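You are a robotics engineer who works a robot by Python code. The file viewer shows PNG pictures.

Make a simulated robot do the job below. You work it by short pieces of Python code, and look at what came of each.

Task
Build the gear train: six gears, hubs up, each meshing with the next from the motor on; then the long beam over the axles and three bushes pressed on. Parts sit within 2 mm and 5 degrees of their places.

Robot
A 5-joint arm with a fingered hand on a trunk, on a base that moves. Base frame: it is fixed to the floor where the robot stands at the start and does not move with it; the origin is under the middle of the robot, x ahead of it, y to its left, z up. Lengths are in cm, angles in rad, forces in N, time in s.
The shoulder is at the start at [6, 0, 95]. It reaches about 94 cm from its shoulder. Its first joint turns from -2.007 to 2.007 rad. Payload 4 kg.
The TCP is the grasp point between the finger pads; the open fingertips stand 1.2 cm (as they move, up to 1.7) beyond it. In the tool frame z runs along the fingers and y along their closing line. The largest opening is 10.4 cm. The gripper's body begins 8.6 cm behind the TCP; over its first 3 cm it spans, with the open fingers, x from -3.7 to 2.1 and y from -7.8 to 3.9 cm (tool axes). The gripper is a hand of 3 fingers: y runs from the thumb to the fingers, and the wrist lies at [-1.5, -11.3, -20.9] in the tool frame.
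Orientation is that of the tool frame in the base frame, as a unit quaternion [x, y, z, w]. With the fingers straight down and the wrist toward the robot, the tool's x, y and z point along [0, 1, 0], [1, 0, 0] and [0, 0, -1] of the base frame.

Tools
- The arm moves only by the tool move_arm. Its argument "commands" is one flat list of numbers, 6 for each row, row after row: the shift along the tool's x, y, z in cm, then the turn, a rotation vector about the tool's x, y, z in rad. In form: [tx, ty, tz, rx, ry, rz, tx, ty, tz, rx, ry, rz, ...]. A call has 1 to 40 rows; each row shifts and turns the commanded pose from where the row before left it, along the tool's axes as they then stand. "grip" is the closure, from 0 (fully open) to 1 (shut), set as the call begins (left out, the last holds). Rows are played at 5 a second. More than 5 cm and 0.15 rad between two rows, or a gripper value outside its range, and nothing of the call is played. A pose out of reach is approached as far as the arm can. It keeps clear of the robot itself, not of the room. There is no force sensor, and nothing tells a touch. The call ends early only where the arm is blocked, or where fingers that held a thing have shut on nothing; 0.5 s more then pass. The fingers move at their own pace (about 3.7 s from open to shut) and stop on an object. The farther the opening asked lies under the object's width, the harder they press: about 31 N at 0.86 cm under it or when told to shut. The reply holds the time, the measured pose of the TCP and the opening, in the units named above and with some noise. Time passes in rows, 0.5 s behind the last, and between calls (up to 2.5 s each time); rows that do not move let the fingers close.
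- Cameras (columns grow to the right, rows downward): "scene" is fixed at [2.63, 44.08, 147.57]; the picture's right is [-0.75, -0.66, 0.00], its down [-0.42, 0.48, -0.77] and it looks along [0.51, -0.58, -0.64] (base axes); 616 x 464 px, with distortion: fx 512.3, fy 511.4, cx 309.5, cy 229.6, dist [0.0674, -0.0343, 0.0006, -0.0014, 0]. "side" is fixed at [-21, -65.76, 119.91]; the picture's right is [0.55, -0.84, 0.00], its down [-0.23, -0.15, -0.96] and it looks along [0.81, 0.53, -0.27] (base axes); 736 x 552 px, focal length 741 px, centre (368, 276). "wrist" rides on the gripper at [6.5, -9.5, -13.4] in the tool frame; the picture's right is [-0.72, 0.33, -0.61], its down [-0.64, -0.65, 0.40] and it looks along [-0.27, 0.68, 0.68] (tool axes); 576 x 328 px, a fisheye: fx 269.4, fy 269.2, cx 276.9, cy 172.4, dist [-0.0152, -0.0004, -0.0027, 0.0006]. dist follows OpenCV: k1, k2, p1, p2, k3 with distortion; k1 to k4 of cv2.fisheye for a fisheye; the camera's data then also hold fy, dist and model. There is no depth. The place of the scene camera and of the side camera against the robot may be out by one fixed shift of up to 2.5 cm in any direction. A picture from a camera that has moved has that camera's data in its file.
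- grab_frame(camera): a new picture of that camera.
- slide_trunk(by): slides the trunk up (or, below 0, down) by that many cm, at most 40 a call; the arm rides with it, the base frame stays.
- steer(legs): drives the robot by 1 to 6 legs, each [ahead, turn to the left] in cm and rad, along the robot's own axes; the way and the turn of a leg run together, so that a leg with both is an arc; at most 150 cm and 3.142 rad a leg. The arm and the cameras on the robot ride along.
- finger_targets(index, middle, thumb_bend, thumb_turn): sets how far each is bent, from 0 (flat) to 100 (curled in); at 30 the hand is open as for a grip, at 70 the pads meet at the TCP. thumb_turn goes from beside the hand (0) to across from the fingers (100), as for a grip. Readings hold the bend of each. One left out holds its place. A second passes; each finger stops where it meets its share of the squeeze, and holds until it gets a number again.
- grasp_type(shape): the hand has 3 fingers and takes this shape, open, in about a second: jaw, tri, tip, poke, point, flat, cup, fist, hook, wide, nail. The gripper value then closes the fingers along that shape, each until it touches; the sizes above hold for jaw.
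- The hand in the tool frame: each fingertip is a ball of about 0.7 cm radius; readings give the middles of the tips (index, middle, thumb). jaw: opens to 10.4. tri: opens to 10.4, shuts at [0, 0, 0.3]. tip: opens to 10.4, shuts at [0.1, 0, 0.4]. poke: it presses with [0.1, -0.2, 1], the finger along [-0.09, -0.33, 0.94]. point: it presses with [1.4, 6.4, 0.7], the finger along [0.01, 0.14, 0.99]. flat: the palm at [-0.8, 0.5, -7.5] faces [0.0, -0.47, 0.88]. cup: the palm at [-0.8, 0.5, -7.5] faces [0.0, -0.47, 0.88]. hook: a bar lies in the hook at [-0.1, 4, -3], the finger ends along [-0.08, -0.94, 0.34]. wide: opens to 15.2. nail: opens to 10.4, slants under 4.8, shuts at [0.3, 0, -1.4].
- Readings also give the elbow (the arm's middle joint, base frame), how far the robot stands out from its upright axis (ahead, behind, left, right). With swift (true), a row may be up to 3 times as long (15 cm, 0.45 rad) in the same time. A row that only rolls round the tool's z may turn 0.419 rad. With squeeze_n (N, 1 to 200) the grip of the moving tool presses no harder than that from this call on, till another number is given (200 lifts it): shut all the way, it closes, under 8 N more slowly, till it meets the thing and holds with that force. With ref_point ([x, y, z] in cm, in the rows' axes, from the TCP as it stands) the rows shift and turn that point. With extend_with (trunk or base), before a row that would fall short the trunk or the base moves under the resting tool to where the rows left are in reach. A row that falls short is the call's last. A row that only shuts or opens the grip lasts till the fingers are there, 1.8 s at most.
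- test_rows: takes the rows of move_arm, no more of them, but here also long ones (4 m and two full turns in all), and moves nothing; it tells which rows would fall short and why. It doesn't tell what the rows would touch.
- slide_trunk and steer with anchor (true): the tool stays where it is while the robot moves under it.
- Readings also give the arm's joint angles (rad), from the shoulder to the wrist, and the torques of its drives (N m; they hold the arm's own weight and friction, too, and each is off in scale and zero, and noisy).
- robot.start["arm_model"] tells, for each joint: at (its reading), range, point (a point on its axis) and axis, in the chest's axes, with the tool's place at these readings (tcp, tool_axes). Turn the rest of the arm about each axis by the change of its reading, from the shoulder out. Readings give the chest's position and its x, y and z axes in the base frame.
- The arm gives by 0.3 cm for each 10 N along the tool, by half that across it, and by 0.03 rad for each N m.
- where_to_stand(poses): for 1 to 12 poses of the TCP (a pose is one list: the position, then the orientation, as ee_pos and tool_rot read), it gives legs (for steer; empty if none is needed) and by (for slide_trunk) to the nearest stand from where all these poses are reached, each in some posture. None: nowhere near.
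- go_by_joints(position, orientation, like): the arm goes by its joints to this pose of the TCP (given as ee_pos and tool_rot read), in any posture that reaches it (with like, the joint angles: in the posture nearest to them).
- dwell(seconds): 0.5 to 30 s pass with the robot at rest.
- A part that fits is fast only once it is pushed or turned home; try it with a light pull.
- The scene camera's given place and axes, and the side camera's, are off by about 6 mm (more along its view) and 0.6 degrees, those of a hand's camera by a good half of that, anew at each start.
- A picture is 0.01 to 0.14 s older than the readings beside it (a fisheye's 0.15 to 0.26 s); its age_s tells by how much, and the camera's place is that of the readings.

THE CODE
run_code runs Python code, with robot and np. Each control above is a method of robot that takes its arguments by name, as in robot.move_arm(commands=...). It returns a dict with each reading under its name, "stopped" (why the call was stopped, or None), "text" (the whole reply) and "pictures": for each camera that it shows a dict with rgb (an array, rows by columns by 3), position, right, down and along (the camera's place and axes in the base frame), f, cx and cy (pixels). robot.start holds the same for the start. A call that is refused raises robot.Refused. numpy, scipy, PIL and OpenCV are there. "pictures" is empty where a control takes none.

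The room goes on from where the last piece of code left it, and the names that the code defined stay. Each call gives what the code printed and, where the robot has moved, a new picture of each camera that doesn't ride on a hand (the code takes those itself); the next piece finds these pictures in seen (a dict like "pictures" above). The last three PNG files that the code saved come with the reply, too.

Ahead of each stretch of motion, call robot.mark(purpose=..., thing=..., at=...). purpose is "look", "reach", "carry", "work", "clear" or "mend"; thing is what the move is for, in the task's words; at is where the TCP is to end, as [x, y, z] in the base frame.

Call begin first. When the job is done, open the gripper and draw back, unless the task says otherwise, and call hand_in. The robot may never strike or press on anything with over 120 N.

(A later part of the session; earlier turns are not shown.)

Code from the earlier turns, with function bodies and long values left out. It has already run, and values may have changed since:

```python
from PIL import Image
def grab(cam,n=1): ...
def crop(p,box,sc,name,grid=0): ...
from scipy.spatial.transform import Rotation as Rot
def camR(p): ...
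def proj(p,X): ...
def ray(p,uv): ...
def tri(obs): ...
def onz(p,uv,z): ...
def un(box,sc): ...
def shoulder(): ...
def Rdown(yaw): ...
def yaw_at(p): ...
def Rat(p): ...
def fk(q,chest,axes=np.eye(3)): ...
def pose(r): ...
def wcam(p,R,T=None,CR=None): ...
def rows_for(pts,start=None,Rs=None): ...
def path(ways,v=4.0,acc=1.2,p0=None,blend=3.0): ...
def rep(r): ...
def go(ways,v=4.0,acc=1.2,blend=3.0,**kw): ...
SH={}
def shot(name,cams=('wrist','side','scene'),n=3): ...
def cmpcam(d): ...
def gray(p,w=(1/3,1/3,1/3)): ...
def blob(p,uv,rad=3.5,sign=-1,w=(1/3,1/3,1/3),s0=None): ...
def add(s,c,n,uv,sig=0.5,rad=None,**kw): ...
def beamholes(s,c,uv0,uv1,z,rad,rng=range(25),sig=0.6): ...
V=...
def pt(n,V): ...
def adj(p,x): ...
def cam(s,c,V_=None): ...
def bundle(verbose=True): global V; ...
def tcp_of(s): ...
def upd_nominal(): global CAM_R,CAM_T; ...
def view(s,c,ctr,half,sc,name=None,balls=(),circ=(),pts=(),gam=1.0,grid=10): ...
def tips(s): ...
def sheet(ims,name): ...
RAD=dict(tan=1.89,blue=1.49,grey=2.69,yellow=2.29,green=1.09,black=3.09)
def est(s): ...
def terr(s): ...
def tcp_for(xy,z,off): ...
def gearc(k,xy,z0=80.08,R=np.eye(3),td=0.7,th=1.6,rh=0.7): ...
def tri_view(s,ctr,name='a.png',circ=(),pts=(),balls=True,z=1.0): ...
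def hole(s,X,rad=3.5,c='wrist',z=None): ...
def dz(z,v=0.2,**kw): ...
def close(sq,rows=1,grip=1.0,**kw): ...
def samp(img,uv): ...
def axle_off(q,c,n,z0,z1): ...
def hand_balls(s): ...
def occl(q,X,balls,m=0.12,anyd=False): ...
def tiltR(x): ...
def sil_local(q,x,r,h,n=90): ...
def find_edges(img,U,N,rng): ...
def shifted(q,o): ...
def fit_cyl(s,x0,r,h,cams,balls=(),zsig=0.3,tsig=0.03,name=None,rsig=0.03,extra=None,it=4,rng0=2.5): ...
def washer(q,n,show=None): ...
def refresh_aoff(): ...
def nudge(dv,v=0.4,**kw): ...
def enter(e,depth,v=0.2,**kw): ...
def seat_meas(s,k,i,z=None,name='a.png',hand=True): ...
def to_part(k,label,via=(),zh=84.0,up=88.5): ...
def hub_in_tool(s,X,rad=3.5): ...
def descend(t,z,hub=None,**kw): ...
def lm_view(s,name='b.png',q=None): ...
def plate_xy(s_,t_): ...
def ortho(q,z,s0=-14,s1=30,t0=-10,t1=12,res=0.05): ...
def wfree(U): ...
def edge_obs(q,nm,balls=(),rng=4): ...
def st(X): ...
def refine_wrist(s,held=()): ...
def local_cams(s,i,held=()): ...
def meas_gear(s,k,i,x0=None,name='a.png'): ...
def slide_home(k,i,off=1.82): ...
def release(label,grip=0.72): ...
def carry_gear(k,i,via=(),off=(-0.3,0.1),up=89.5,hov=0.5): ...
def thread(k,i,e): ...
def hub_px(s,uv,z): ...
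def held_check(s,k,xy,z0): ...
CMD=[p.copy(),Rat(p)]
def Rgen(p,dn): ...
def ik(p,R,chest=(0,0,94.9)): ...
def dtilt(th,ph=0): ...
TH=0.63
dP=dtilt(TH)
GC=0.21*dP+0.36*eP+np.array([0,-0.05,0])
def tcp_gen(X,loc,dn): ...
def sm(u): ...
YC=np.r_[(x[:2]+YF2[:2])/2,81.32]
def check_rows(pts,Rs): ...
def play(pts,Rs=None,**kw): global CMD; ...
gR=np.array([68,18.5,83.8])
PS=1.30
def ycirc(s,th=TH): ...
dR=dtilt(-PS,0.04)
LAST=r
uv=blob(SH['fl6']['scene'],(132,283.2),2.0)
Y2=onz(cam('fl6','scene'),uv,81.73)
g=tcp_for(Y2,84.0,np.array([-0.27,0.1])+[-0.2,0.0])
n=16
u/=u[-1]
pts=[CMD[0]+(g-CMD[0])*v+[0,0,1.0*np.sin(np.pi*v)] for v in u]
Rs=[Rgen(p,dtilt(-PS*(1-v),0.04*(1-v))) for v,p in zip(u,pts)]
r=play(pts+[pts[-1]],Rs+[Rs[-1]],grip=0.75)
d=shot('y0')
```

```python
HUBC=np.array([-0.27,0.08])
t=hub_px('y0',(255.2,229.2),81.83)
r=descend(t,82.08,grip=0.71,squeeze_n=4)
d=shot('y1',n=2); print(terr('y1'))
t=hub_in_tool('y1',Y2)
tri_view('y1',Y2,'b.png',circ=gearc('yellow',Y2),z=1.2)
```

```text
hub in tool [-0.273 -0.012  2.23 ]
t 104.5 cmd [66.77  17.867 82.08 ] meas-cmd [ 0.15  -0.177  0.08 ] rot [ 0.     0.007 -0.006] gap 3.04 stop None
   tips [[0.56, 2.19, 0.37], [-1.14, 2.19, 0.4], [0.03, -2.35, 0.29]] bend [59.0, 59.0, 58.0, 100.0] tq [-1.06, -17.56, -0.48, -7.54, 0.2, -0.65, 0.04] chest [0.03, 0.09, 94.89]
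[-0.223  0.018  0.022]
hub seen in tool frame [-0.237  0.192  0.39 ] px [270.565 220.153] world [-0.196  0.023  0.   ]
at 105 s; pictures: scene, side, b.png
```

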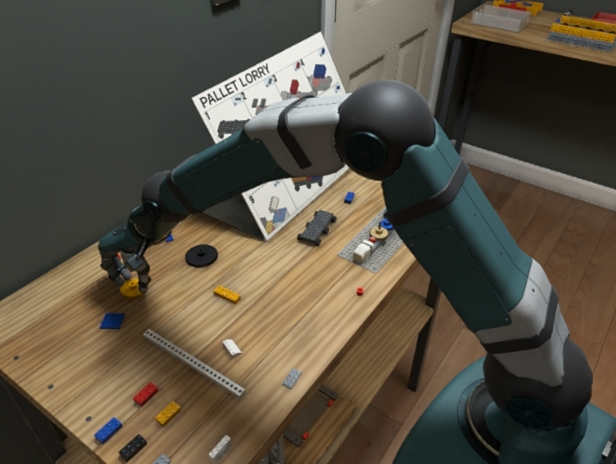

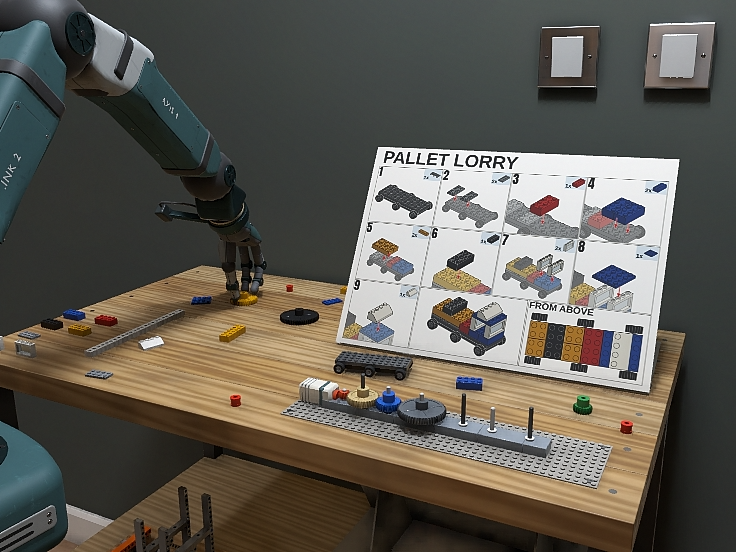

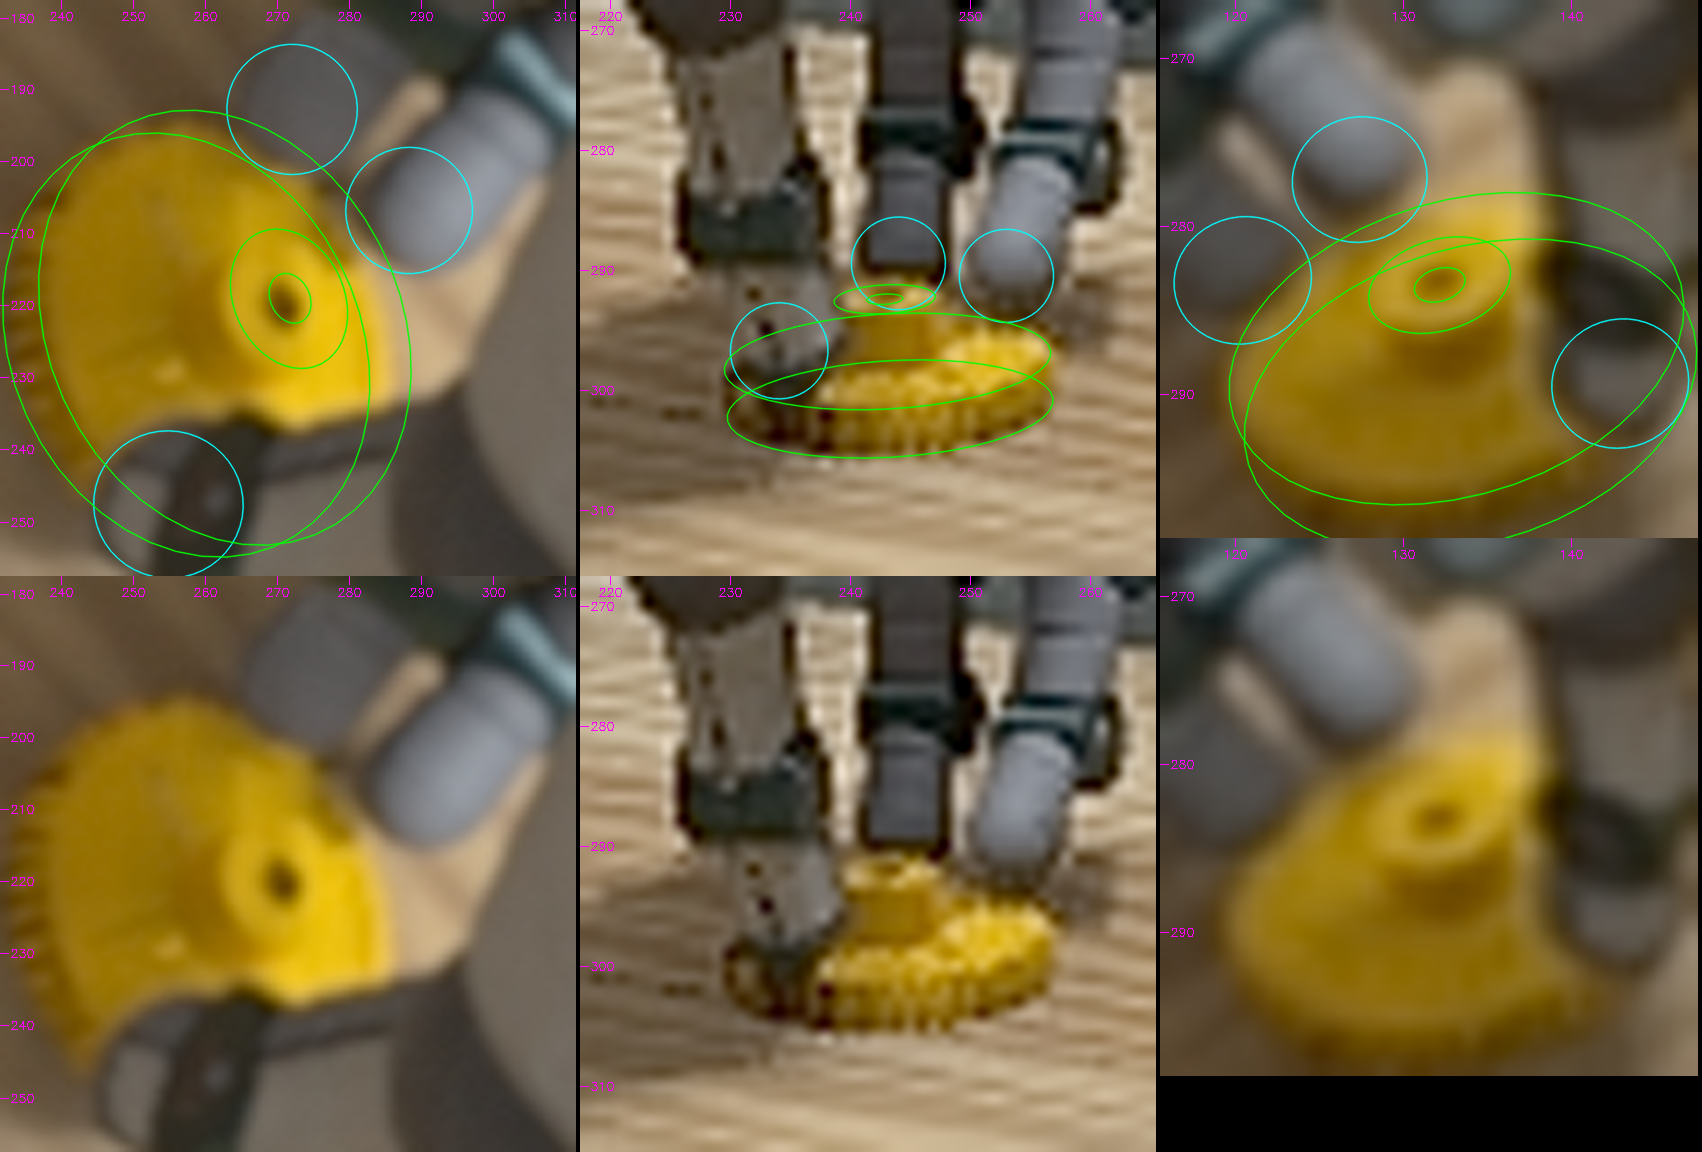

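```python
r=close(4)
d=shot('y2',n=2)
tri_view('y2',Y2,'b.png',circ=gearc('yellow',Y2),z=1.2)
```

```text
t 106.3 cmd [66.77  17.867 82.08 ] meas-cmd [ 0.15  -0.167  0.12 ] rot [ 0.     0.007 -0.006] gap 0.55 stop None
   tips [[0.61, 0.8, 0.39], [-1.17, 1.02, 0.4], [-0.05, -1.16, 0.32]] bend [69.0, 68.0, 67.0, 100.0] tq [-1.05, -17.33, -0.57, -7.15, 0.18, -0.44, 0.02] chest [0.02, 0.09, 94.89]
at 106 s; pictures: scene, side, b.png
```

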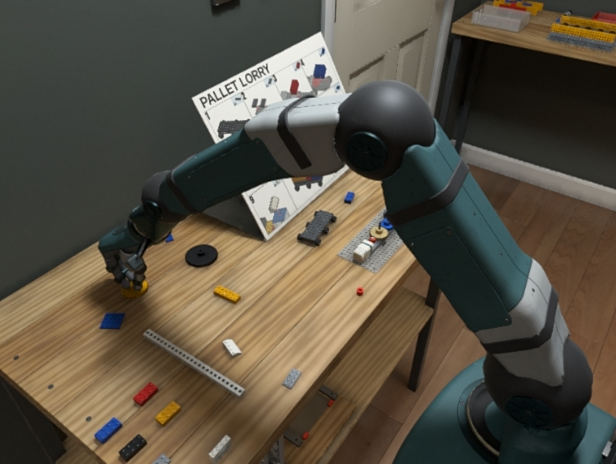

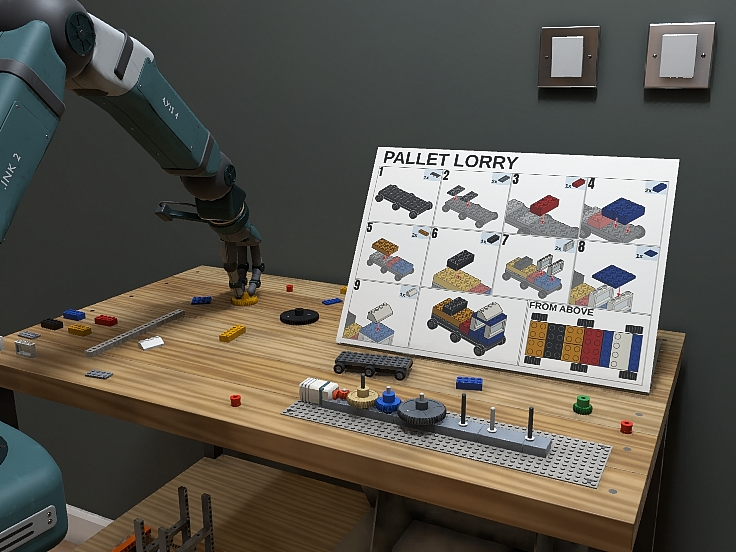

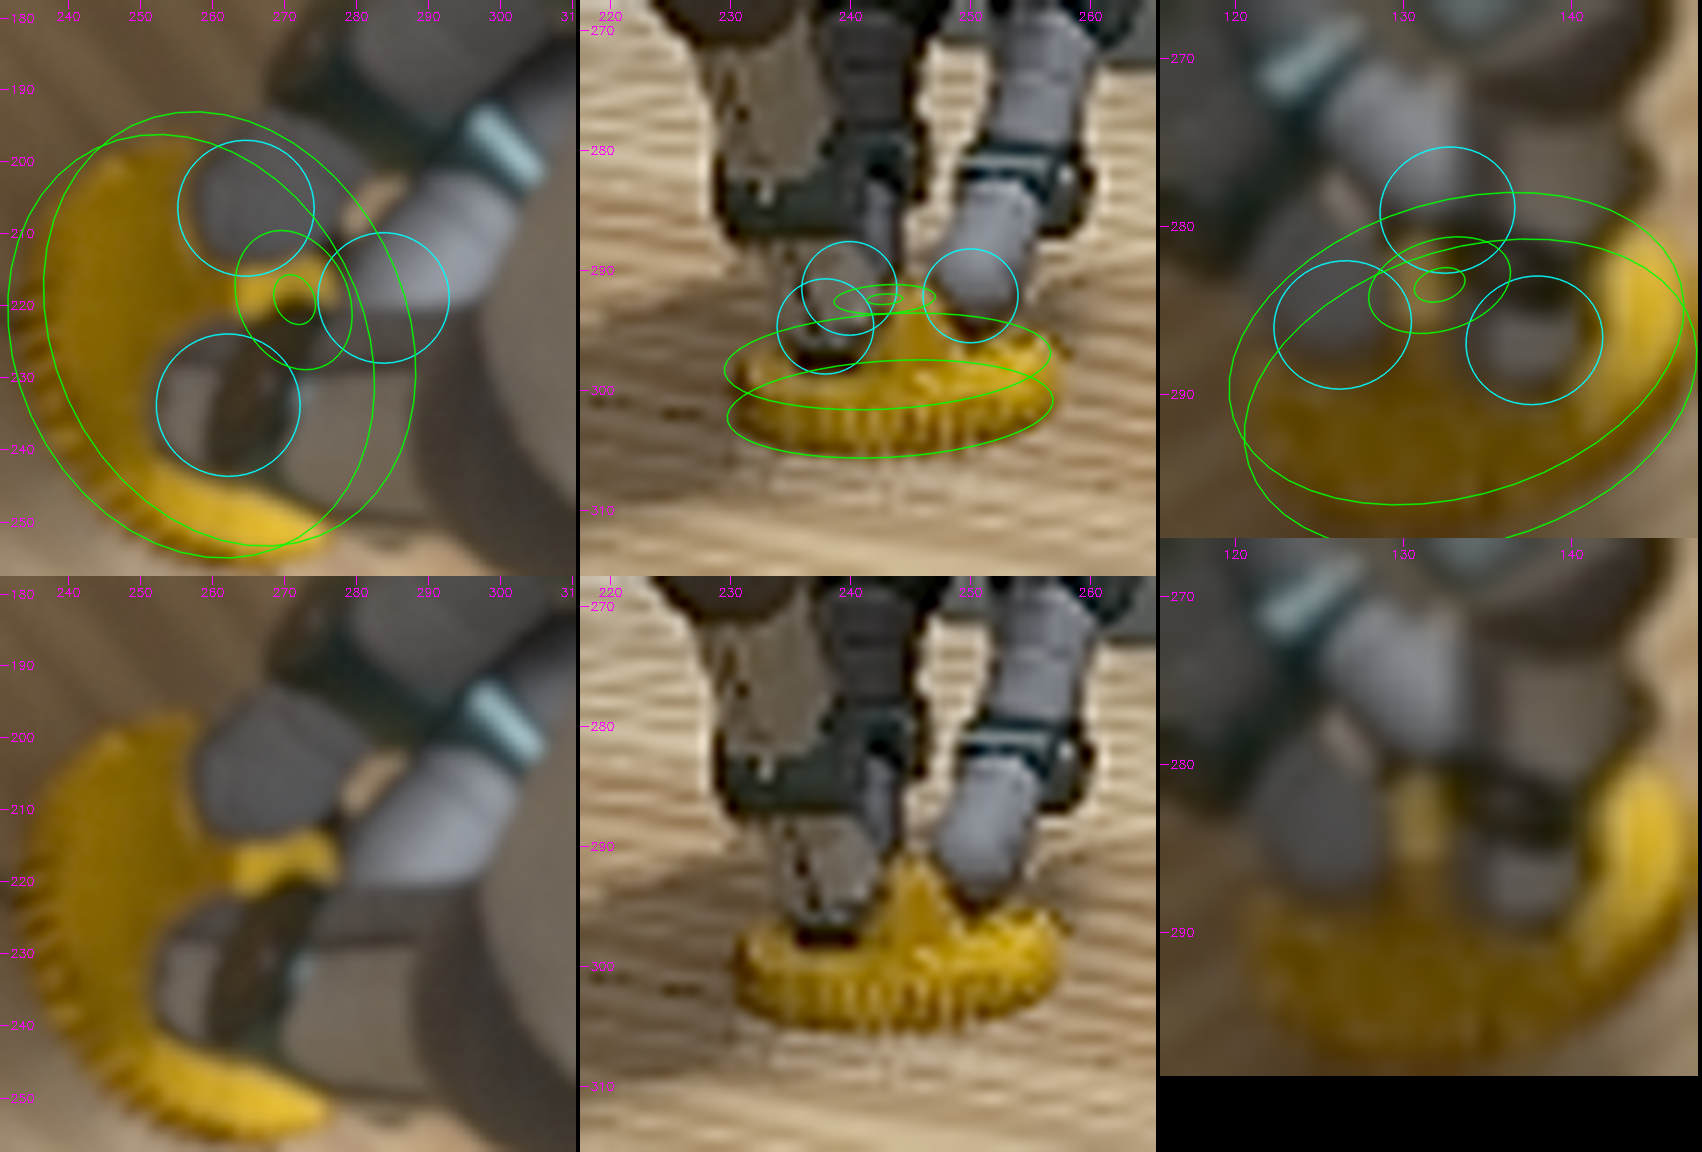

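```python
robot.mark(purpose='carry',thing='yellow gear',at=list(np.r_[pt('a4t',V)[:2],83.3]))
def wrist_shift(s0,s1,box):
    x0,y0,x1,y1=box; a,b=[SH[s]['wrist']['rgb'][y0:y1,x0:x1] for s in(s0,s1)]
    return np.hstack([crop(255*(i/255)**.65,None,7,None) for i in(a,b)]+[crop(128+2*(b-a),None,7,None)])
def in_hand(s,k,loc=(-.25,.1,1.85)):
    p,R=tcp_of(s); x,sd=fit_cyl(s,p+R@np.array(loc),RAD[k]-.08,0.6,dict(wrist=cam(s,'wrist')),hand_balls(s),zsig=0.001,tsig=0.001,rsig=0.001)
    o=R.T@(x[:3]-p); print(s,'in hand at fixed depth',o); return o
in_hand('y2','yellow')
p0=CMD[0].copy()
r=play([p0-[0,0,.12],p0-[0,0,.25],p0-[0,0,.28]]+path([p0+[0,0,1.2]],0.6,0.3,p0=p0-[0,0,.28]),squeeze_n=5)
shot('y3',n=2); in_hand('y3','yellow'); o,tl=held_check('y3','yellow',Y2,81.35)
if r['finger_gap']>0.3:
    r=go([[62,13,84],[57.5,2,84],[50,-3,84.5]],v=2.5,acc=0.6)
    shot('y4',n=2); in_hand('y4','yellow'); o,tl=held_check('y4','yellow',CMD[0]+CMD[1]@np.r_[o[:2],0],CMD[0][2]-1.9)
    Image.fromarray(np.vstack([wrist_shift('y2','y3',(225,185,305,265)),wrist_shift('y3','y4',(225,185,305,265))])).save('a.png')
for s in('yellow1b','yellow1c'): in_hand(s,'yellow',(-.15,-.15,1.85))
for s in('grey1','grey2','grey4'): in_hand(s,'grey')
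```

```text
y2 in hand at fixed depth [-0.35   0.153  1.85 ]
t 108.4 cmd [66.77  17.867 83.28 ] meas-cmd [ 0.05  -0.047  0.06 ] rot [ 0.     0.007 -0.006] gap 0.0 stop None
   tips [[0.59, 0.53, 0.44], [-1.04, 0.64, 0.31], [-0.05, -0.65, 0.31]] bend [70.0, 70.0, 71.0, 100.0] tq [-1.14, -17.73, -0.51, -7.57, 0.18, -0.48, 0.07] chest [0.03, 0.09, 94.89]
y3 in hand at fixed depth [-0.241 -0.09   1.851]
held [-0.618 -0.245  1.893] tilt [-0.019 -0.051]
yellow1b in hand at fixed depth [-0.287 -0.086  1.85 ]
yellow1c in hand at fixed depth [-0.232 -0.119  1.85 ]
grey1 in hand at fixed depth [-0.312  0.171  1.85 ]
grey2 in hand at fixed depth [-0.403  0.207  1.85 ]
grey4 in hand at fixed depth [-0.384  0.177  1.85 ]
at 108 s; pictures: scene, side, b.png
```

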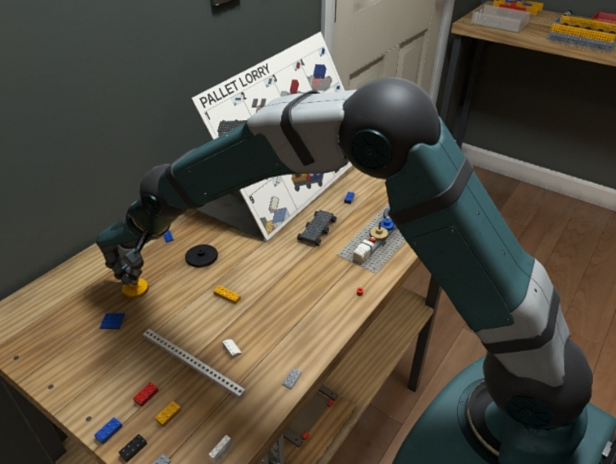

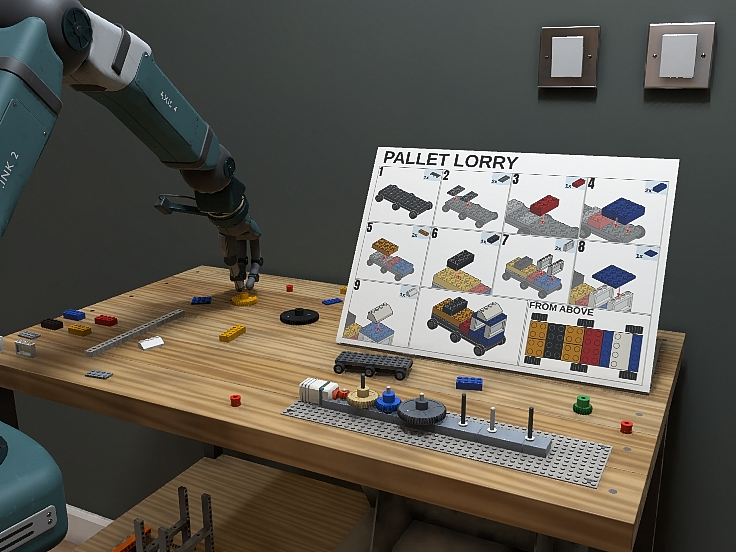

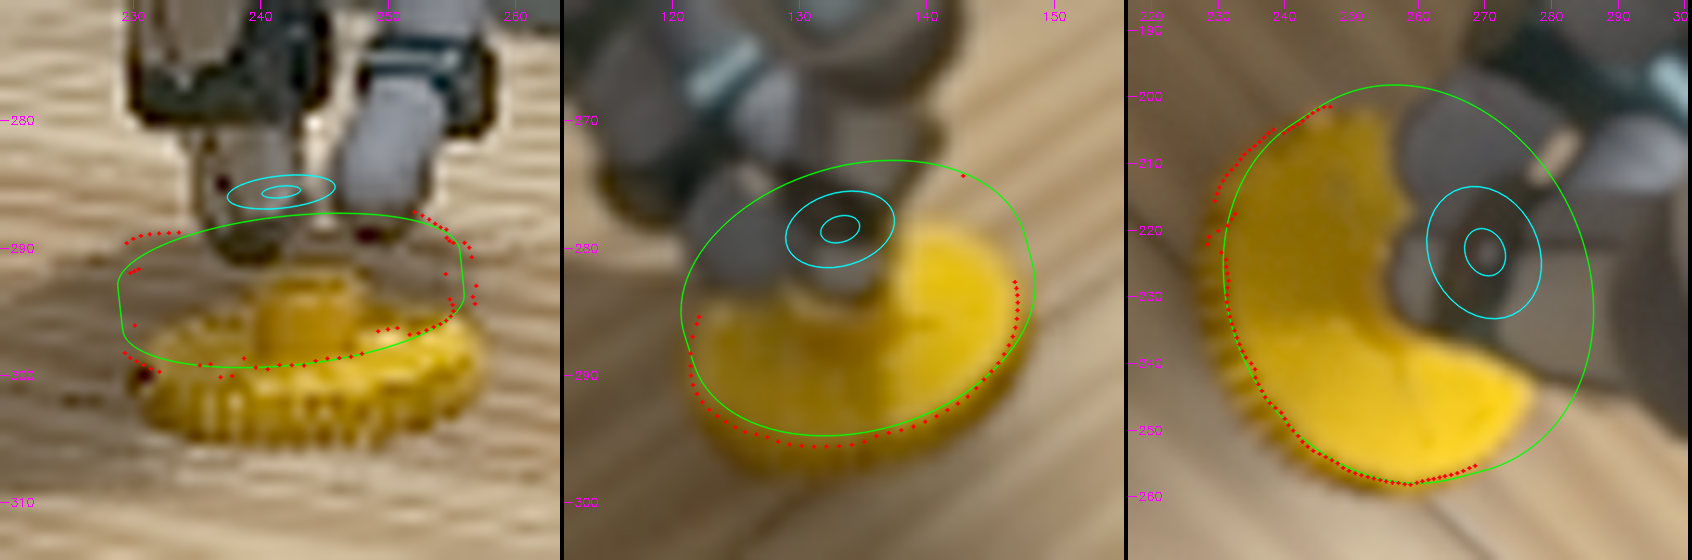

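```python
def disc_xy(s,k,xy):
    x,sd=fit_cyl(s,np.r_[xy[:2],80.12],RAD[k]-.07,0.6,dict(side=cam(s,'side'),scene=cam(s,'scene')),hand_balls(s),tsig=0.002,zsig=0.01); return x[:3]
a,b=disc_xy('y1','yellow',Y2),disc_xy('y3','yellow',Y2); print(b-a)
Y3=Y2+np.r_[(b-a)[:2],0]
robot.mark(purpose='mend',thing='yellow gear',at=list(np.r_[p0[:2]+(b-a)[:2],81.85]))
q=CMD[0]+np.r_[(b-a)[:2],0]
r=play([q,q-[0,0,.05],q-[0,0,.1],q-[0,0,.3],q-[0,0,.6],q-[0,0,.8],q-[0,0,.8]],grip=0.74,squeeze_n=4)
shot('y5',n=2); t=hub_in_tool('y5',Y3)
tri_view('y5',Y3,'b.png',circ=gearc('yellow',Y3),z=1.2)
```

```text
[-0.062 -0.198  0.001]
t 109.9 cmd [66.707 17.669 82.48 ] meas-cmd [ 0.073 -0.249  0.13 ] rot [ 0.     0.007 -0.006] gap 2.52 stop None
   tips [[0.61, 2.03, 0.38], [-1.2, 2.09, 0.4], [-0.02, -2.07, 0.26]] bend [60.0, 60.0, 60.0, 100.0] tq [-1.11, -17.56, -0.64, -7.21, 0.17, -0.67, 0.03] chest [0.03, 0.09, 94.89]
hub seen in tool frame [-0.134  0.097  0.79 ] px [265.644 221.884] world [-0.212 -0.071  0.   ]
at 110 s; pictures: scene, side, b.png
```

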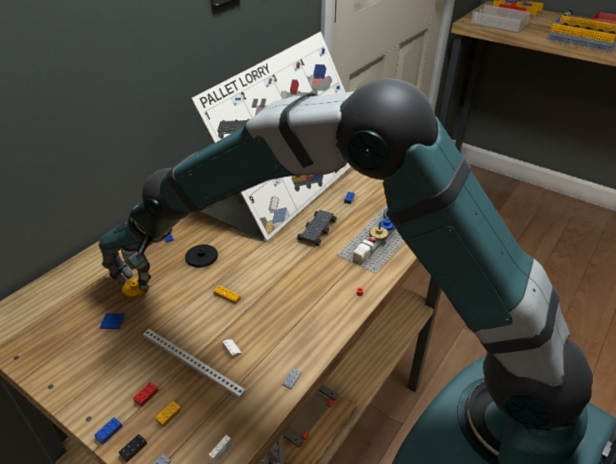

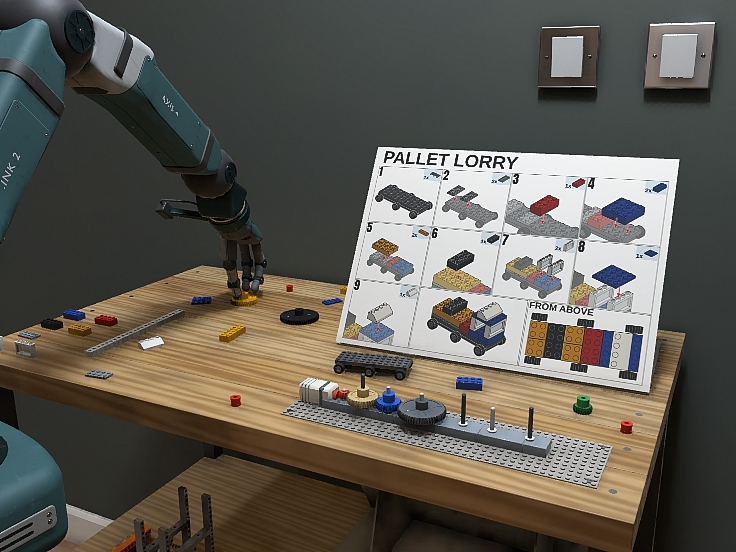

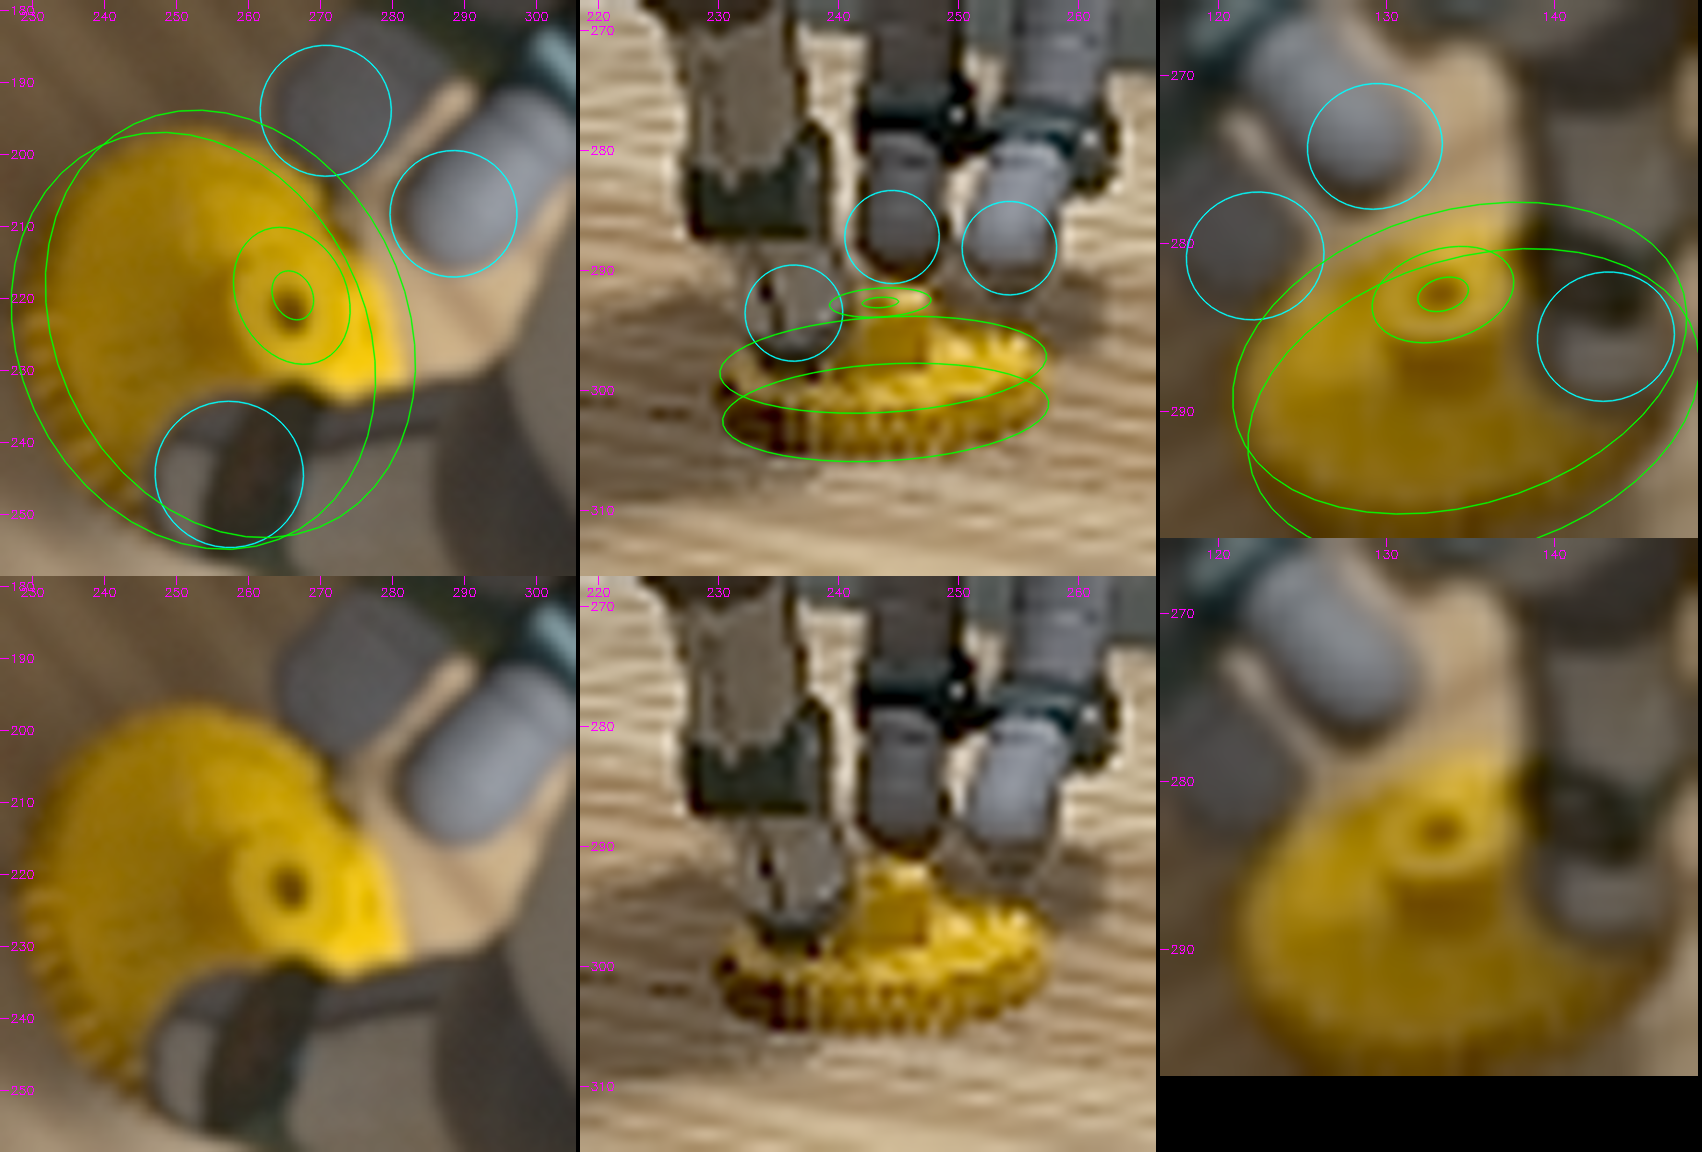

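```python
dv=CMD[1]@[0.1,0,0]; dv[2]=81.87-CMD[0][2]
r=nudge(dv,v=0.25)
shot('y6',n=2); t=hub_in_tool('y6',Y3); print(terr('y6'))
```

```text
t 111.0 cmd [66.682 17.765 81.87 ] meas-cmd [ 0.138 -0.255  0.15 ] rot [ 0.002  0.006 -0.004] gap 2.52 stop None
   tips [[0.61, 2.03, 0.38], [-1.13, 1.98, 0.47], [-0.02, -2.07, 0.26]] bend [60.0, 60.0, 60.0, 100.0] tq [-1.16, -16.77, -0.5, -6.86, 0.17, -0.49, 0.02] chest [0.02, 0.09, 94.89]
hub seen in tool frame [-0.276  0.101  0.18 ] px [272.357 220.662] world [-0.016 -0.033  0.   ]
[-0.267  0.018 -0.165]
at 111 s; pictures: scene, side
```

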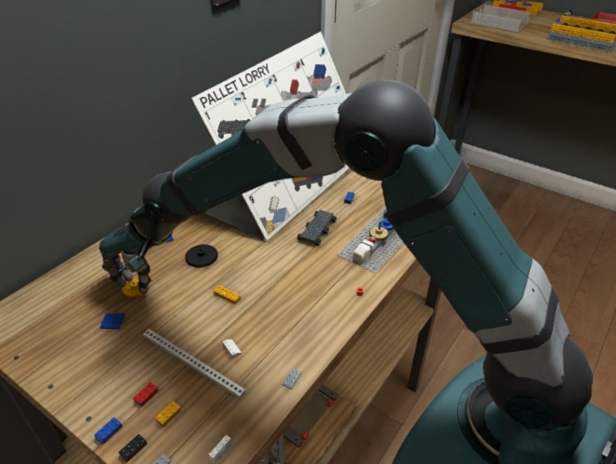

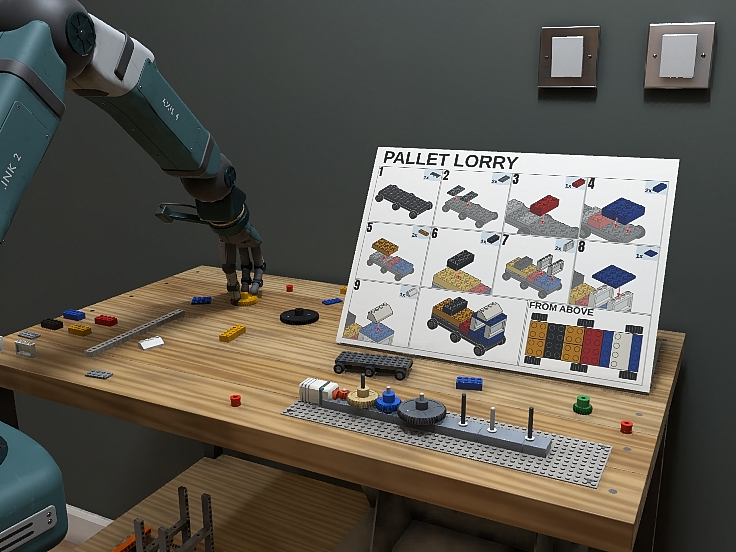

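```python
q=CMD[0]-[0,0,0.12]
r=play([q]*6,grip=1.0,squeeze_n=7)
shot('y7',n=2); print(terr('y7')); in_hand('y7','yellow')
tri_view('y7',Y3,'b.png',circ=gearc('yellow',Y3),z=1.2)
```

```text
t 112.7 cmd [66.682 17.765 81.75 ] meas-cmd [ 0.108 -0.275  0.08 ] rot [ 0.     0.007 -0.004] gap 1.23 stop None
   tips [[0.65, 0.94, 0.15], [-1.05, 0.73, 0.36], [0.12, -1.2, 0.13]] bend [70.0, 70.0, 64.0, 100.0] tq [-0.98, -15.82, -0.5, -6.18, 0.17, -0.44, -0.01] chest [0.01, 0.09, 94.89]
[-0.25  -0.014 -0.067]
y7 in hand at fixed depth [-0.335  0.046  1.85 ]
at 113 s; pictures: scene, side, b.png
```

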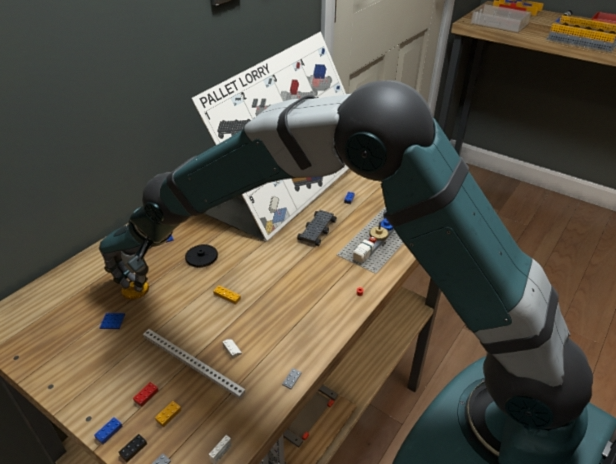

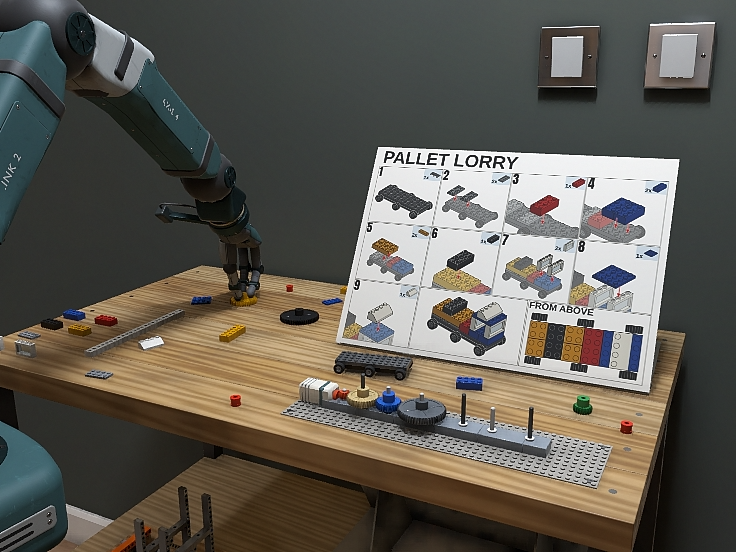

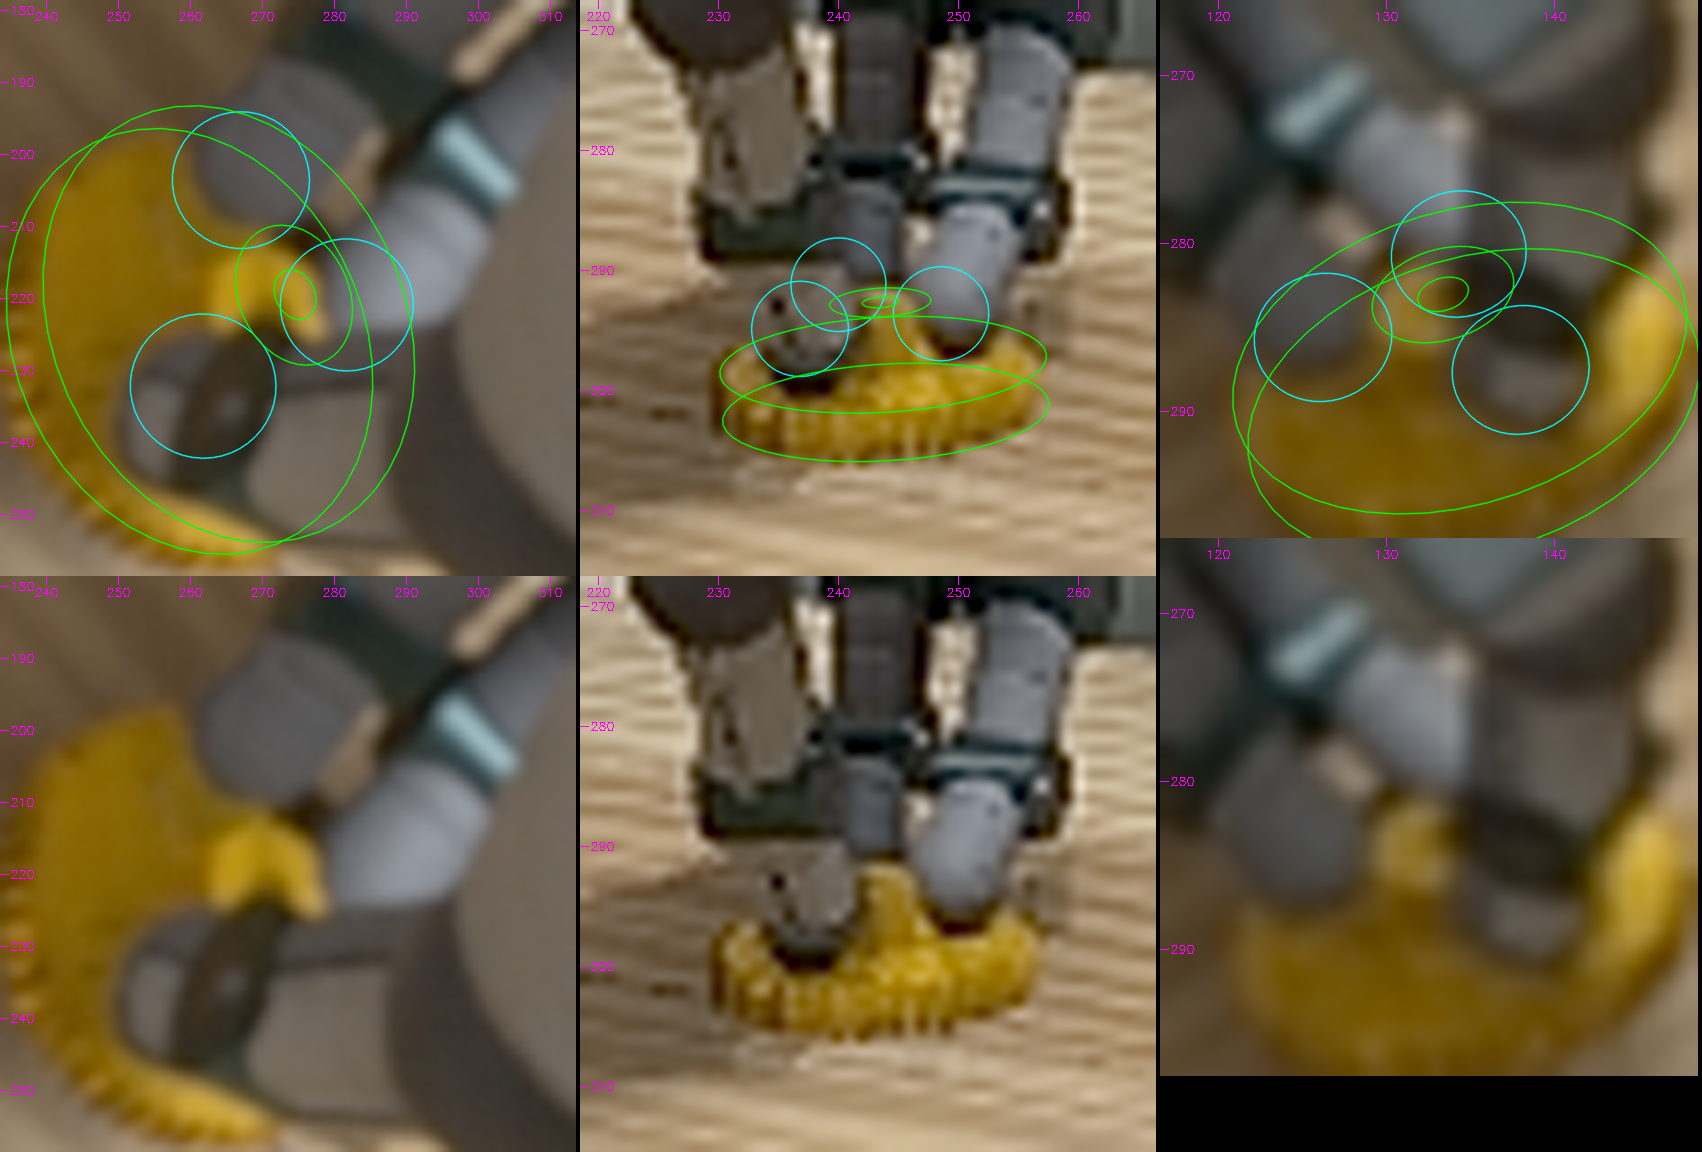

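```python
def wait(t_):
    global LAST
    LAST=robot.dwell(seconds=t_); rep(LAST); return LAST
r=wait(0.8)
shot('y8',n=2); print(terr('y8')); in_hand('y8','yellow')
tri_view('y8',Y3,'b.png',circ=gearc('yellow',Y3),z=1.2)
```

```text
t 113.5 cmd [66.682 17.765 81.75 ] meas-cmd [ 0.108 -0.265  0.1  ] rot [ 0.002  0.006 -0.004] gap 0.9 stop None
   tips [[0.5, 1.01, 0.3], [-1.09, 0.65, 0.46], [0.12, -1.2, 0.13]] bend [69.0, 70.0, 66.0, 100.0] tq [-1.11, -15.56, -0.64, -6.14, 0.18, -0.3, 0.01] chest [-0.0, 0.08, 94.89]
[-0.239 -0.01  -0.088]
y8 in hand at fixed depth [-0.333  0.224  1.849]
at 113 s; pictures: scene, side, b.png
```

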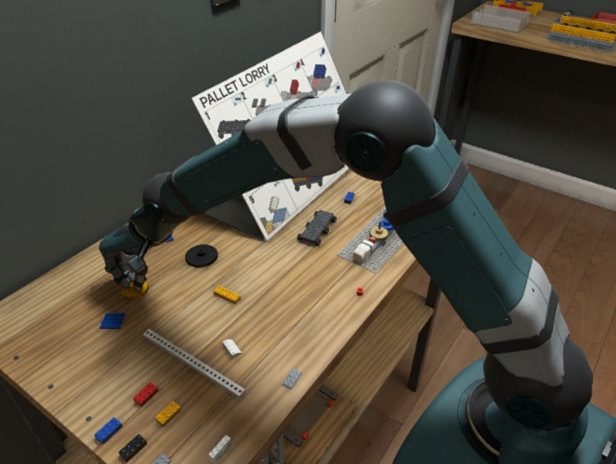

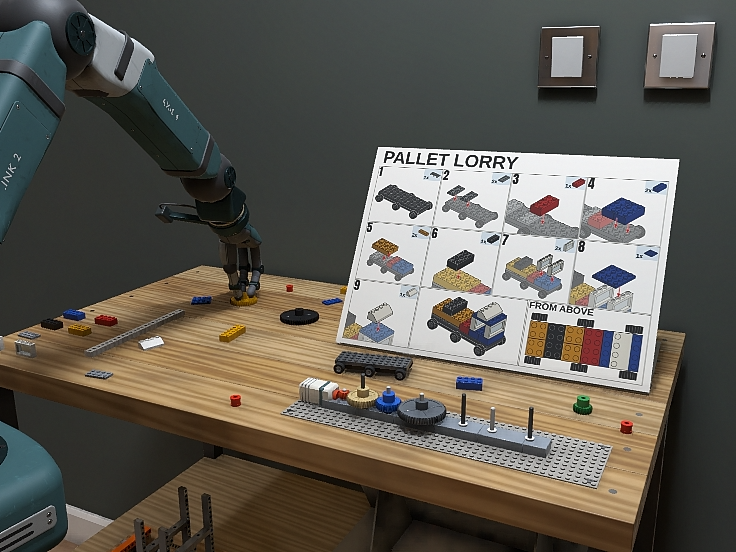

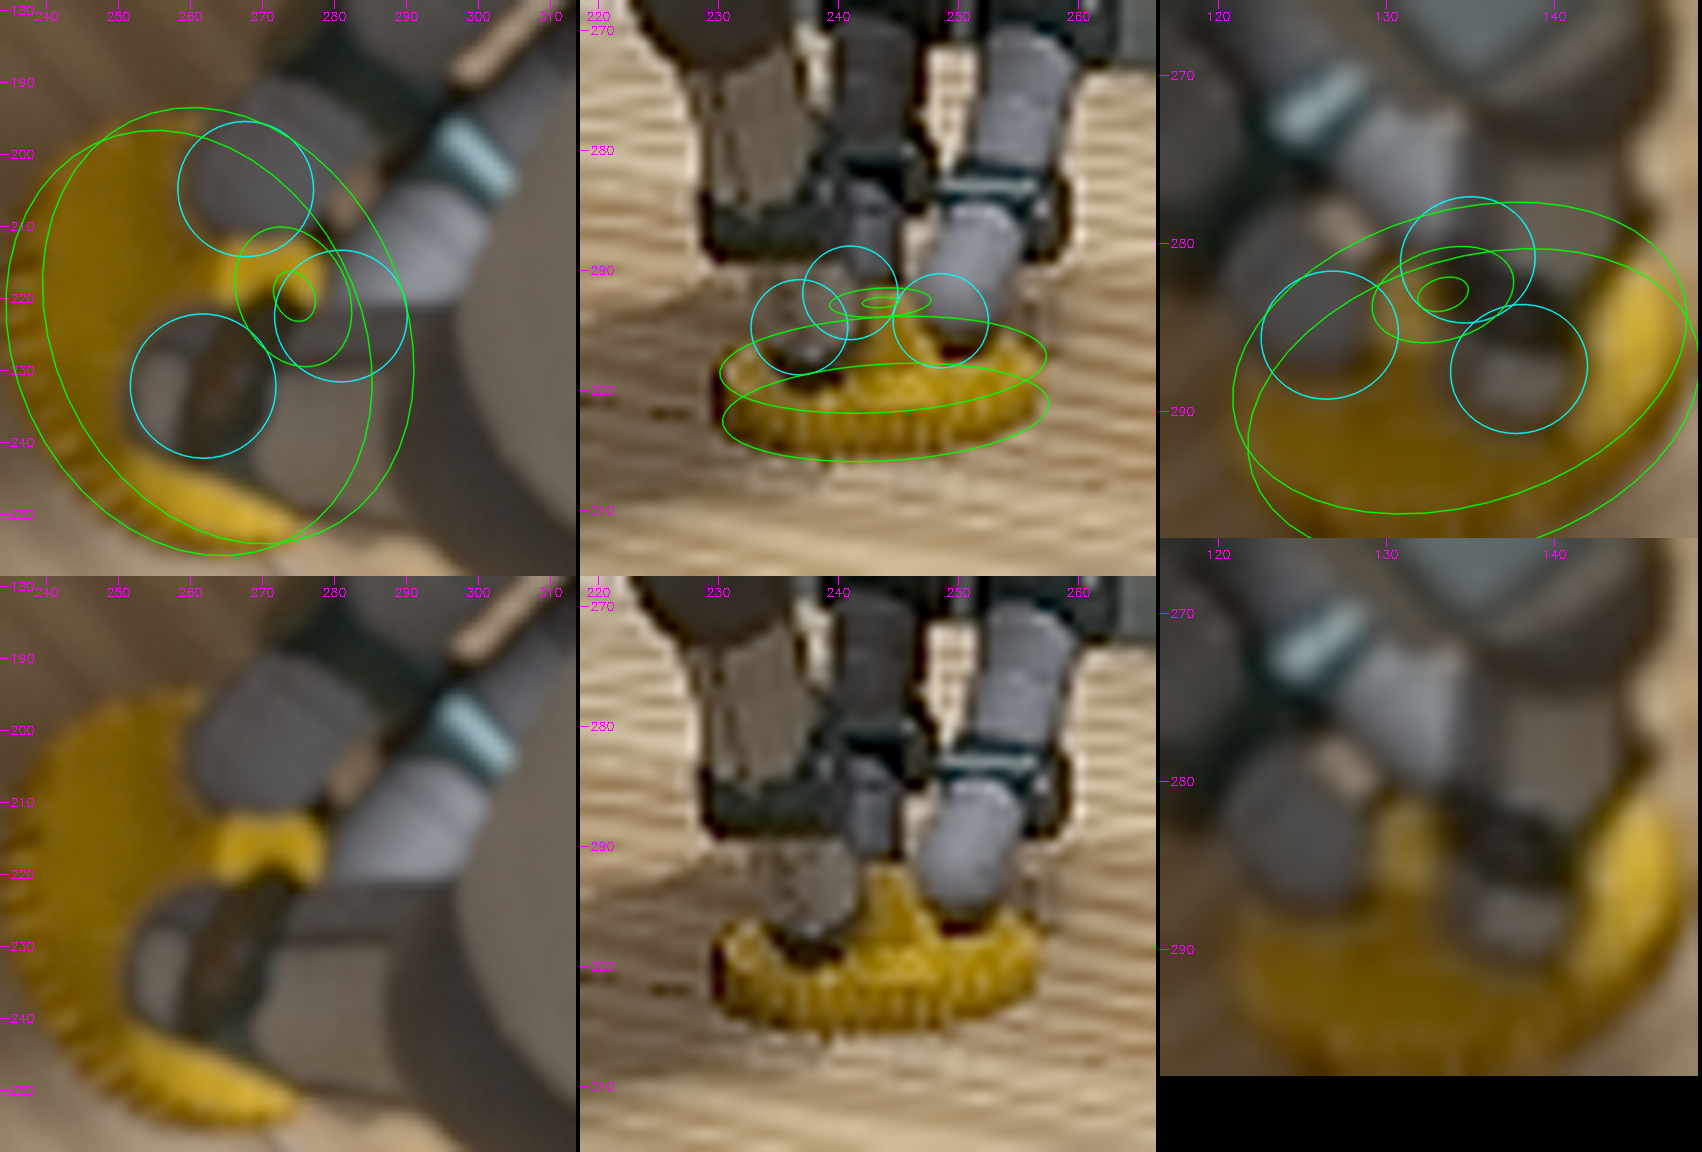

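```python
robot.mark(purpose='carry',thing='yellow gear',at=list(np.r_[pt('a4t',V)[:2],83.3]))
p0=CMD[0].copy()
r=play([p0+[0,0,z] for z in(.07,.15,.25,.4,.7,1.1,1.3)])
shot('y9',n=2); a=in_hand('y9','yellow')
if r['finger_gap']>0.3:
    r=go([[63,14,83.8],[59,11,84]],v=1.5,acc=0.5)
    shot('y10',n=2); b=in_hand('y10','yellow'); o,tl=held_check('y10','yellow',CMD[0]+CMD[1]@np.r_[-.45,.1,0],CMD[0][2]-1.8)
    Image.fromarray(np.vstack([wrist_shift('y8','y9',(225,185,305,265)),wrist_shift('y9','y10',(225,185,305,265))])).save('a.png')
```

```text
t 115.1 cmd [66.682 17.765 83.05 ] meas-cmd [ 0.308 -0.255  0.14 ] rot [ 0.002  0.006 -0.004] gap 0.86 stop None
   tips [[0.55, 0.94, 0.33], [-1.23, 0.55, 0.42], [0.01, -1.25, 0.18]] bend [70.0, 70.0, 66.0, 100.0] tq [-0.83, -17.26, -0.57, -7.53, 0.2, -0.52, 0.02] chest [0.02, 0.09, 94.89]
y9 in hand at fixed depth [-0.317  0.149  1.85 ]
t 117.5 cmd [59. 11. 84.] meas-cmd [-0.02 -0.17  0.02] rot [ 0.001  0.004 -0.006] gap 0.8 stop None
   tips [[0.49, 0.98, 0.32], [-1.23, 0.55, 0.42], [-0.14, -1.27, 0.19]] bend [70.0, 70.0, 66.0, 100.0] tq [-0.73, -13.58, -0.6, -7.37, 0.19, -0.53, 0.03] chest [0.01, 0.09, 94.89]
y10 in hand at fixed depth [-0.368  0.118  1.85 ]
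held [-0.573  0.103  1.871] tilt [ 0.044 -0.005]
at 117 s; pictures: scene, side, b.png, a.png
```

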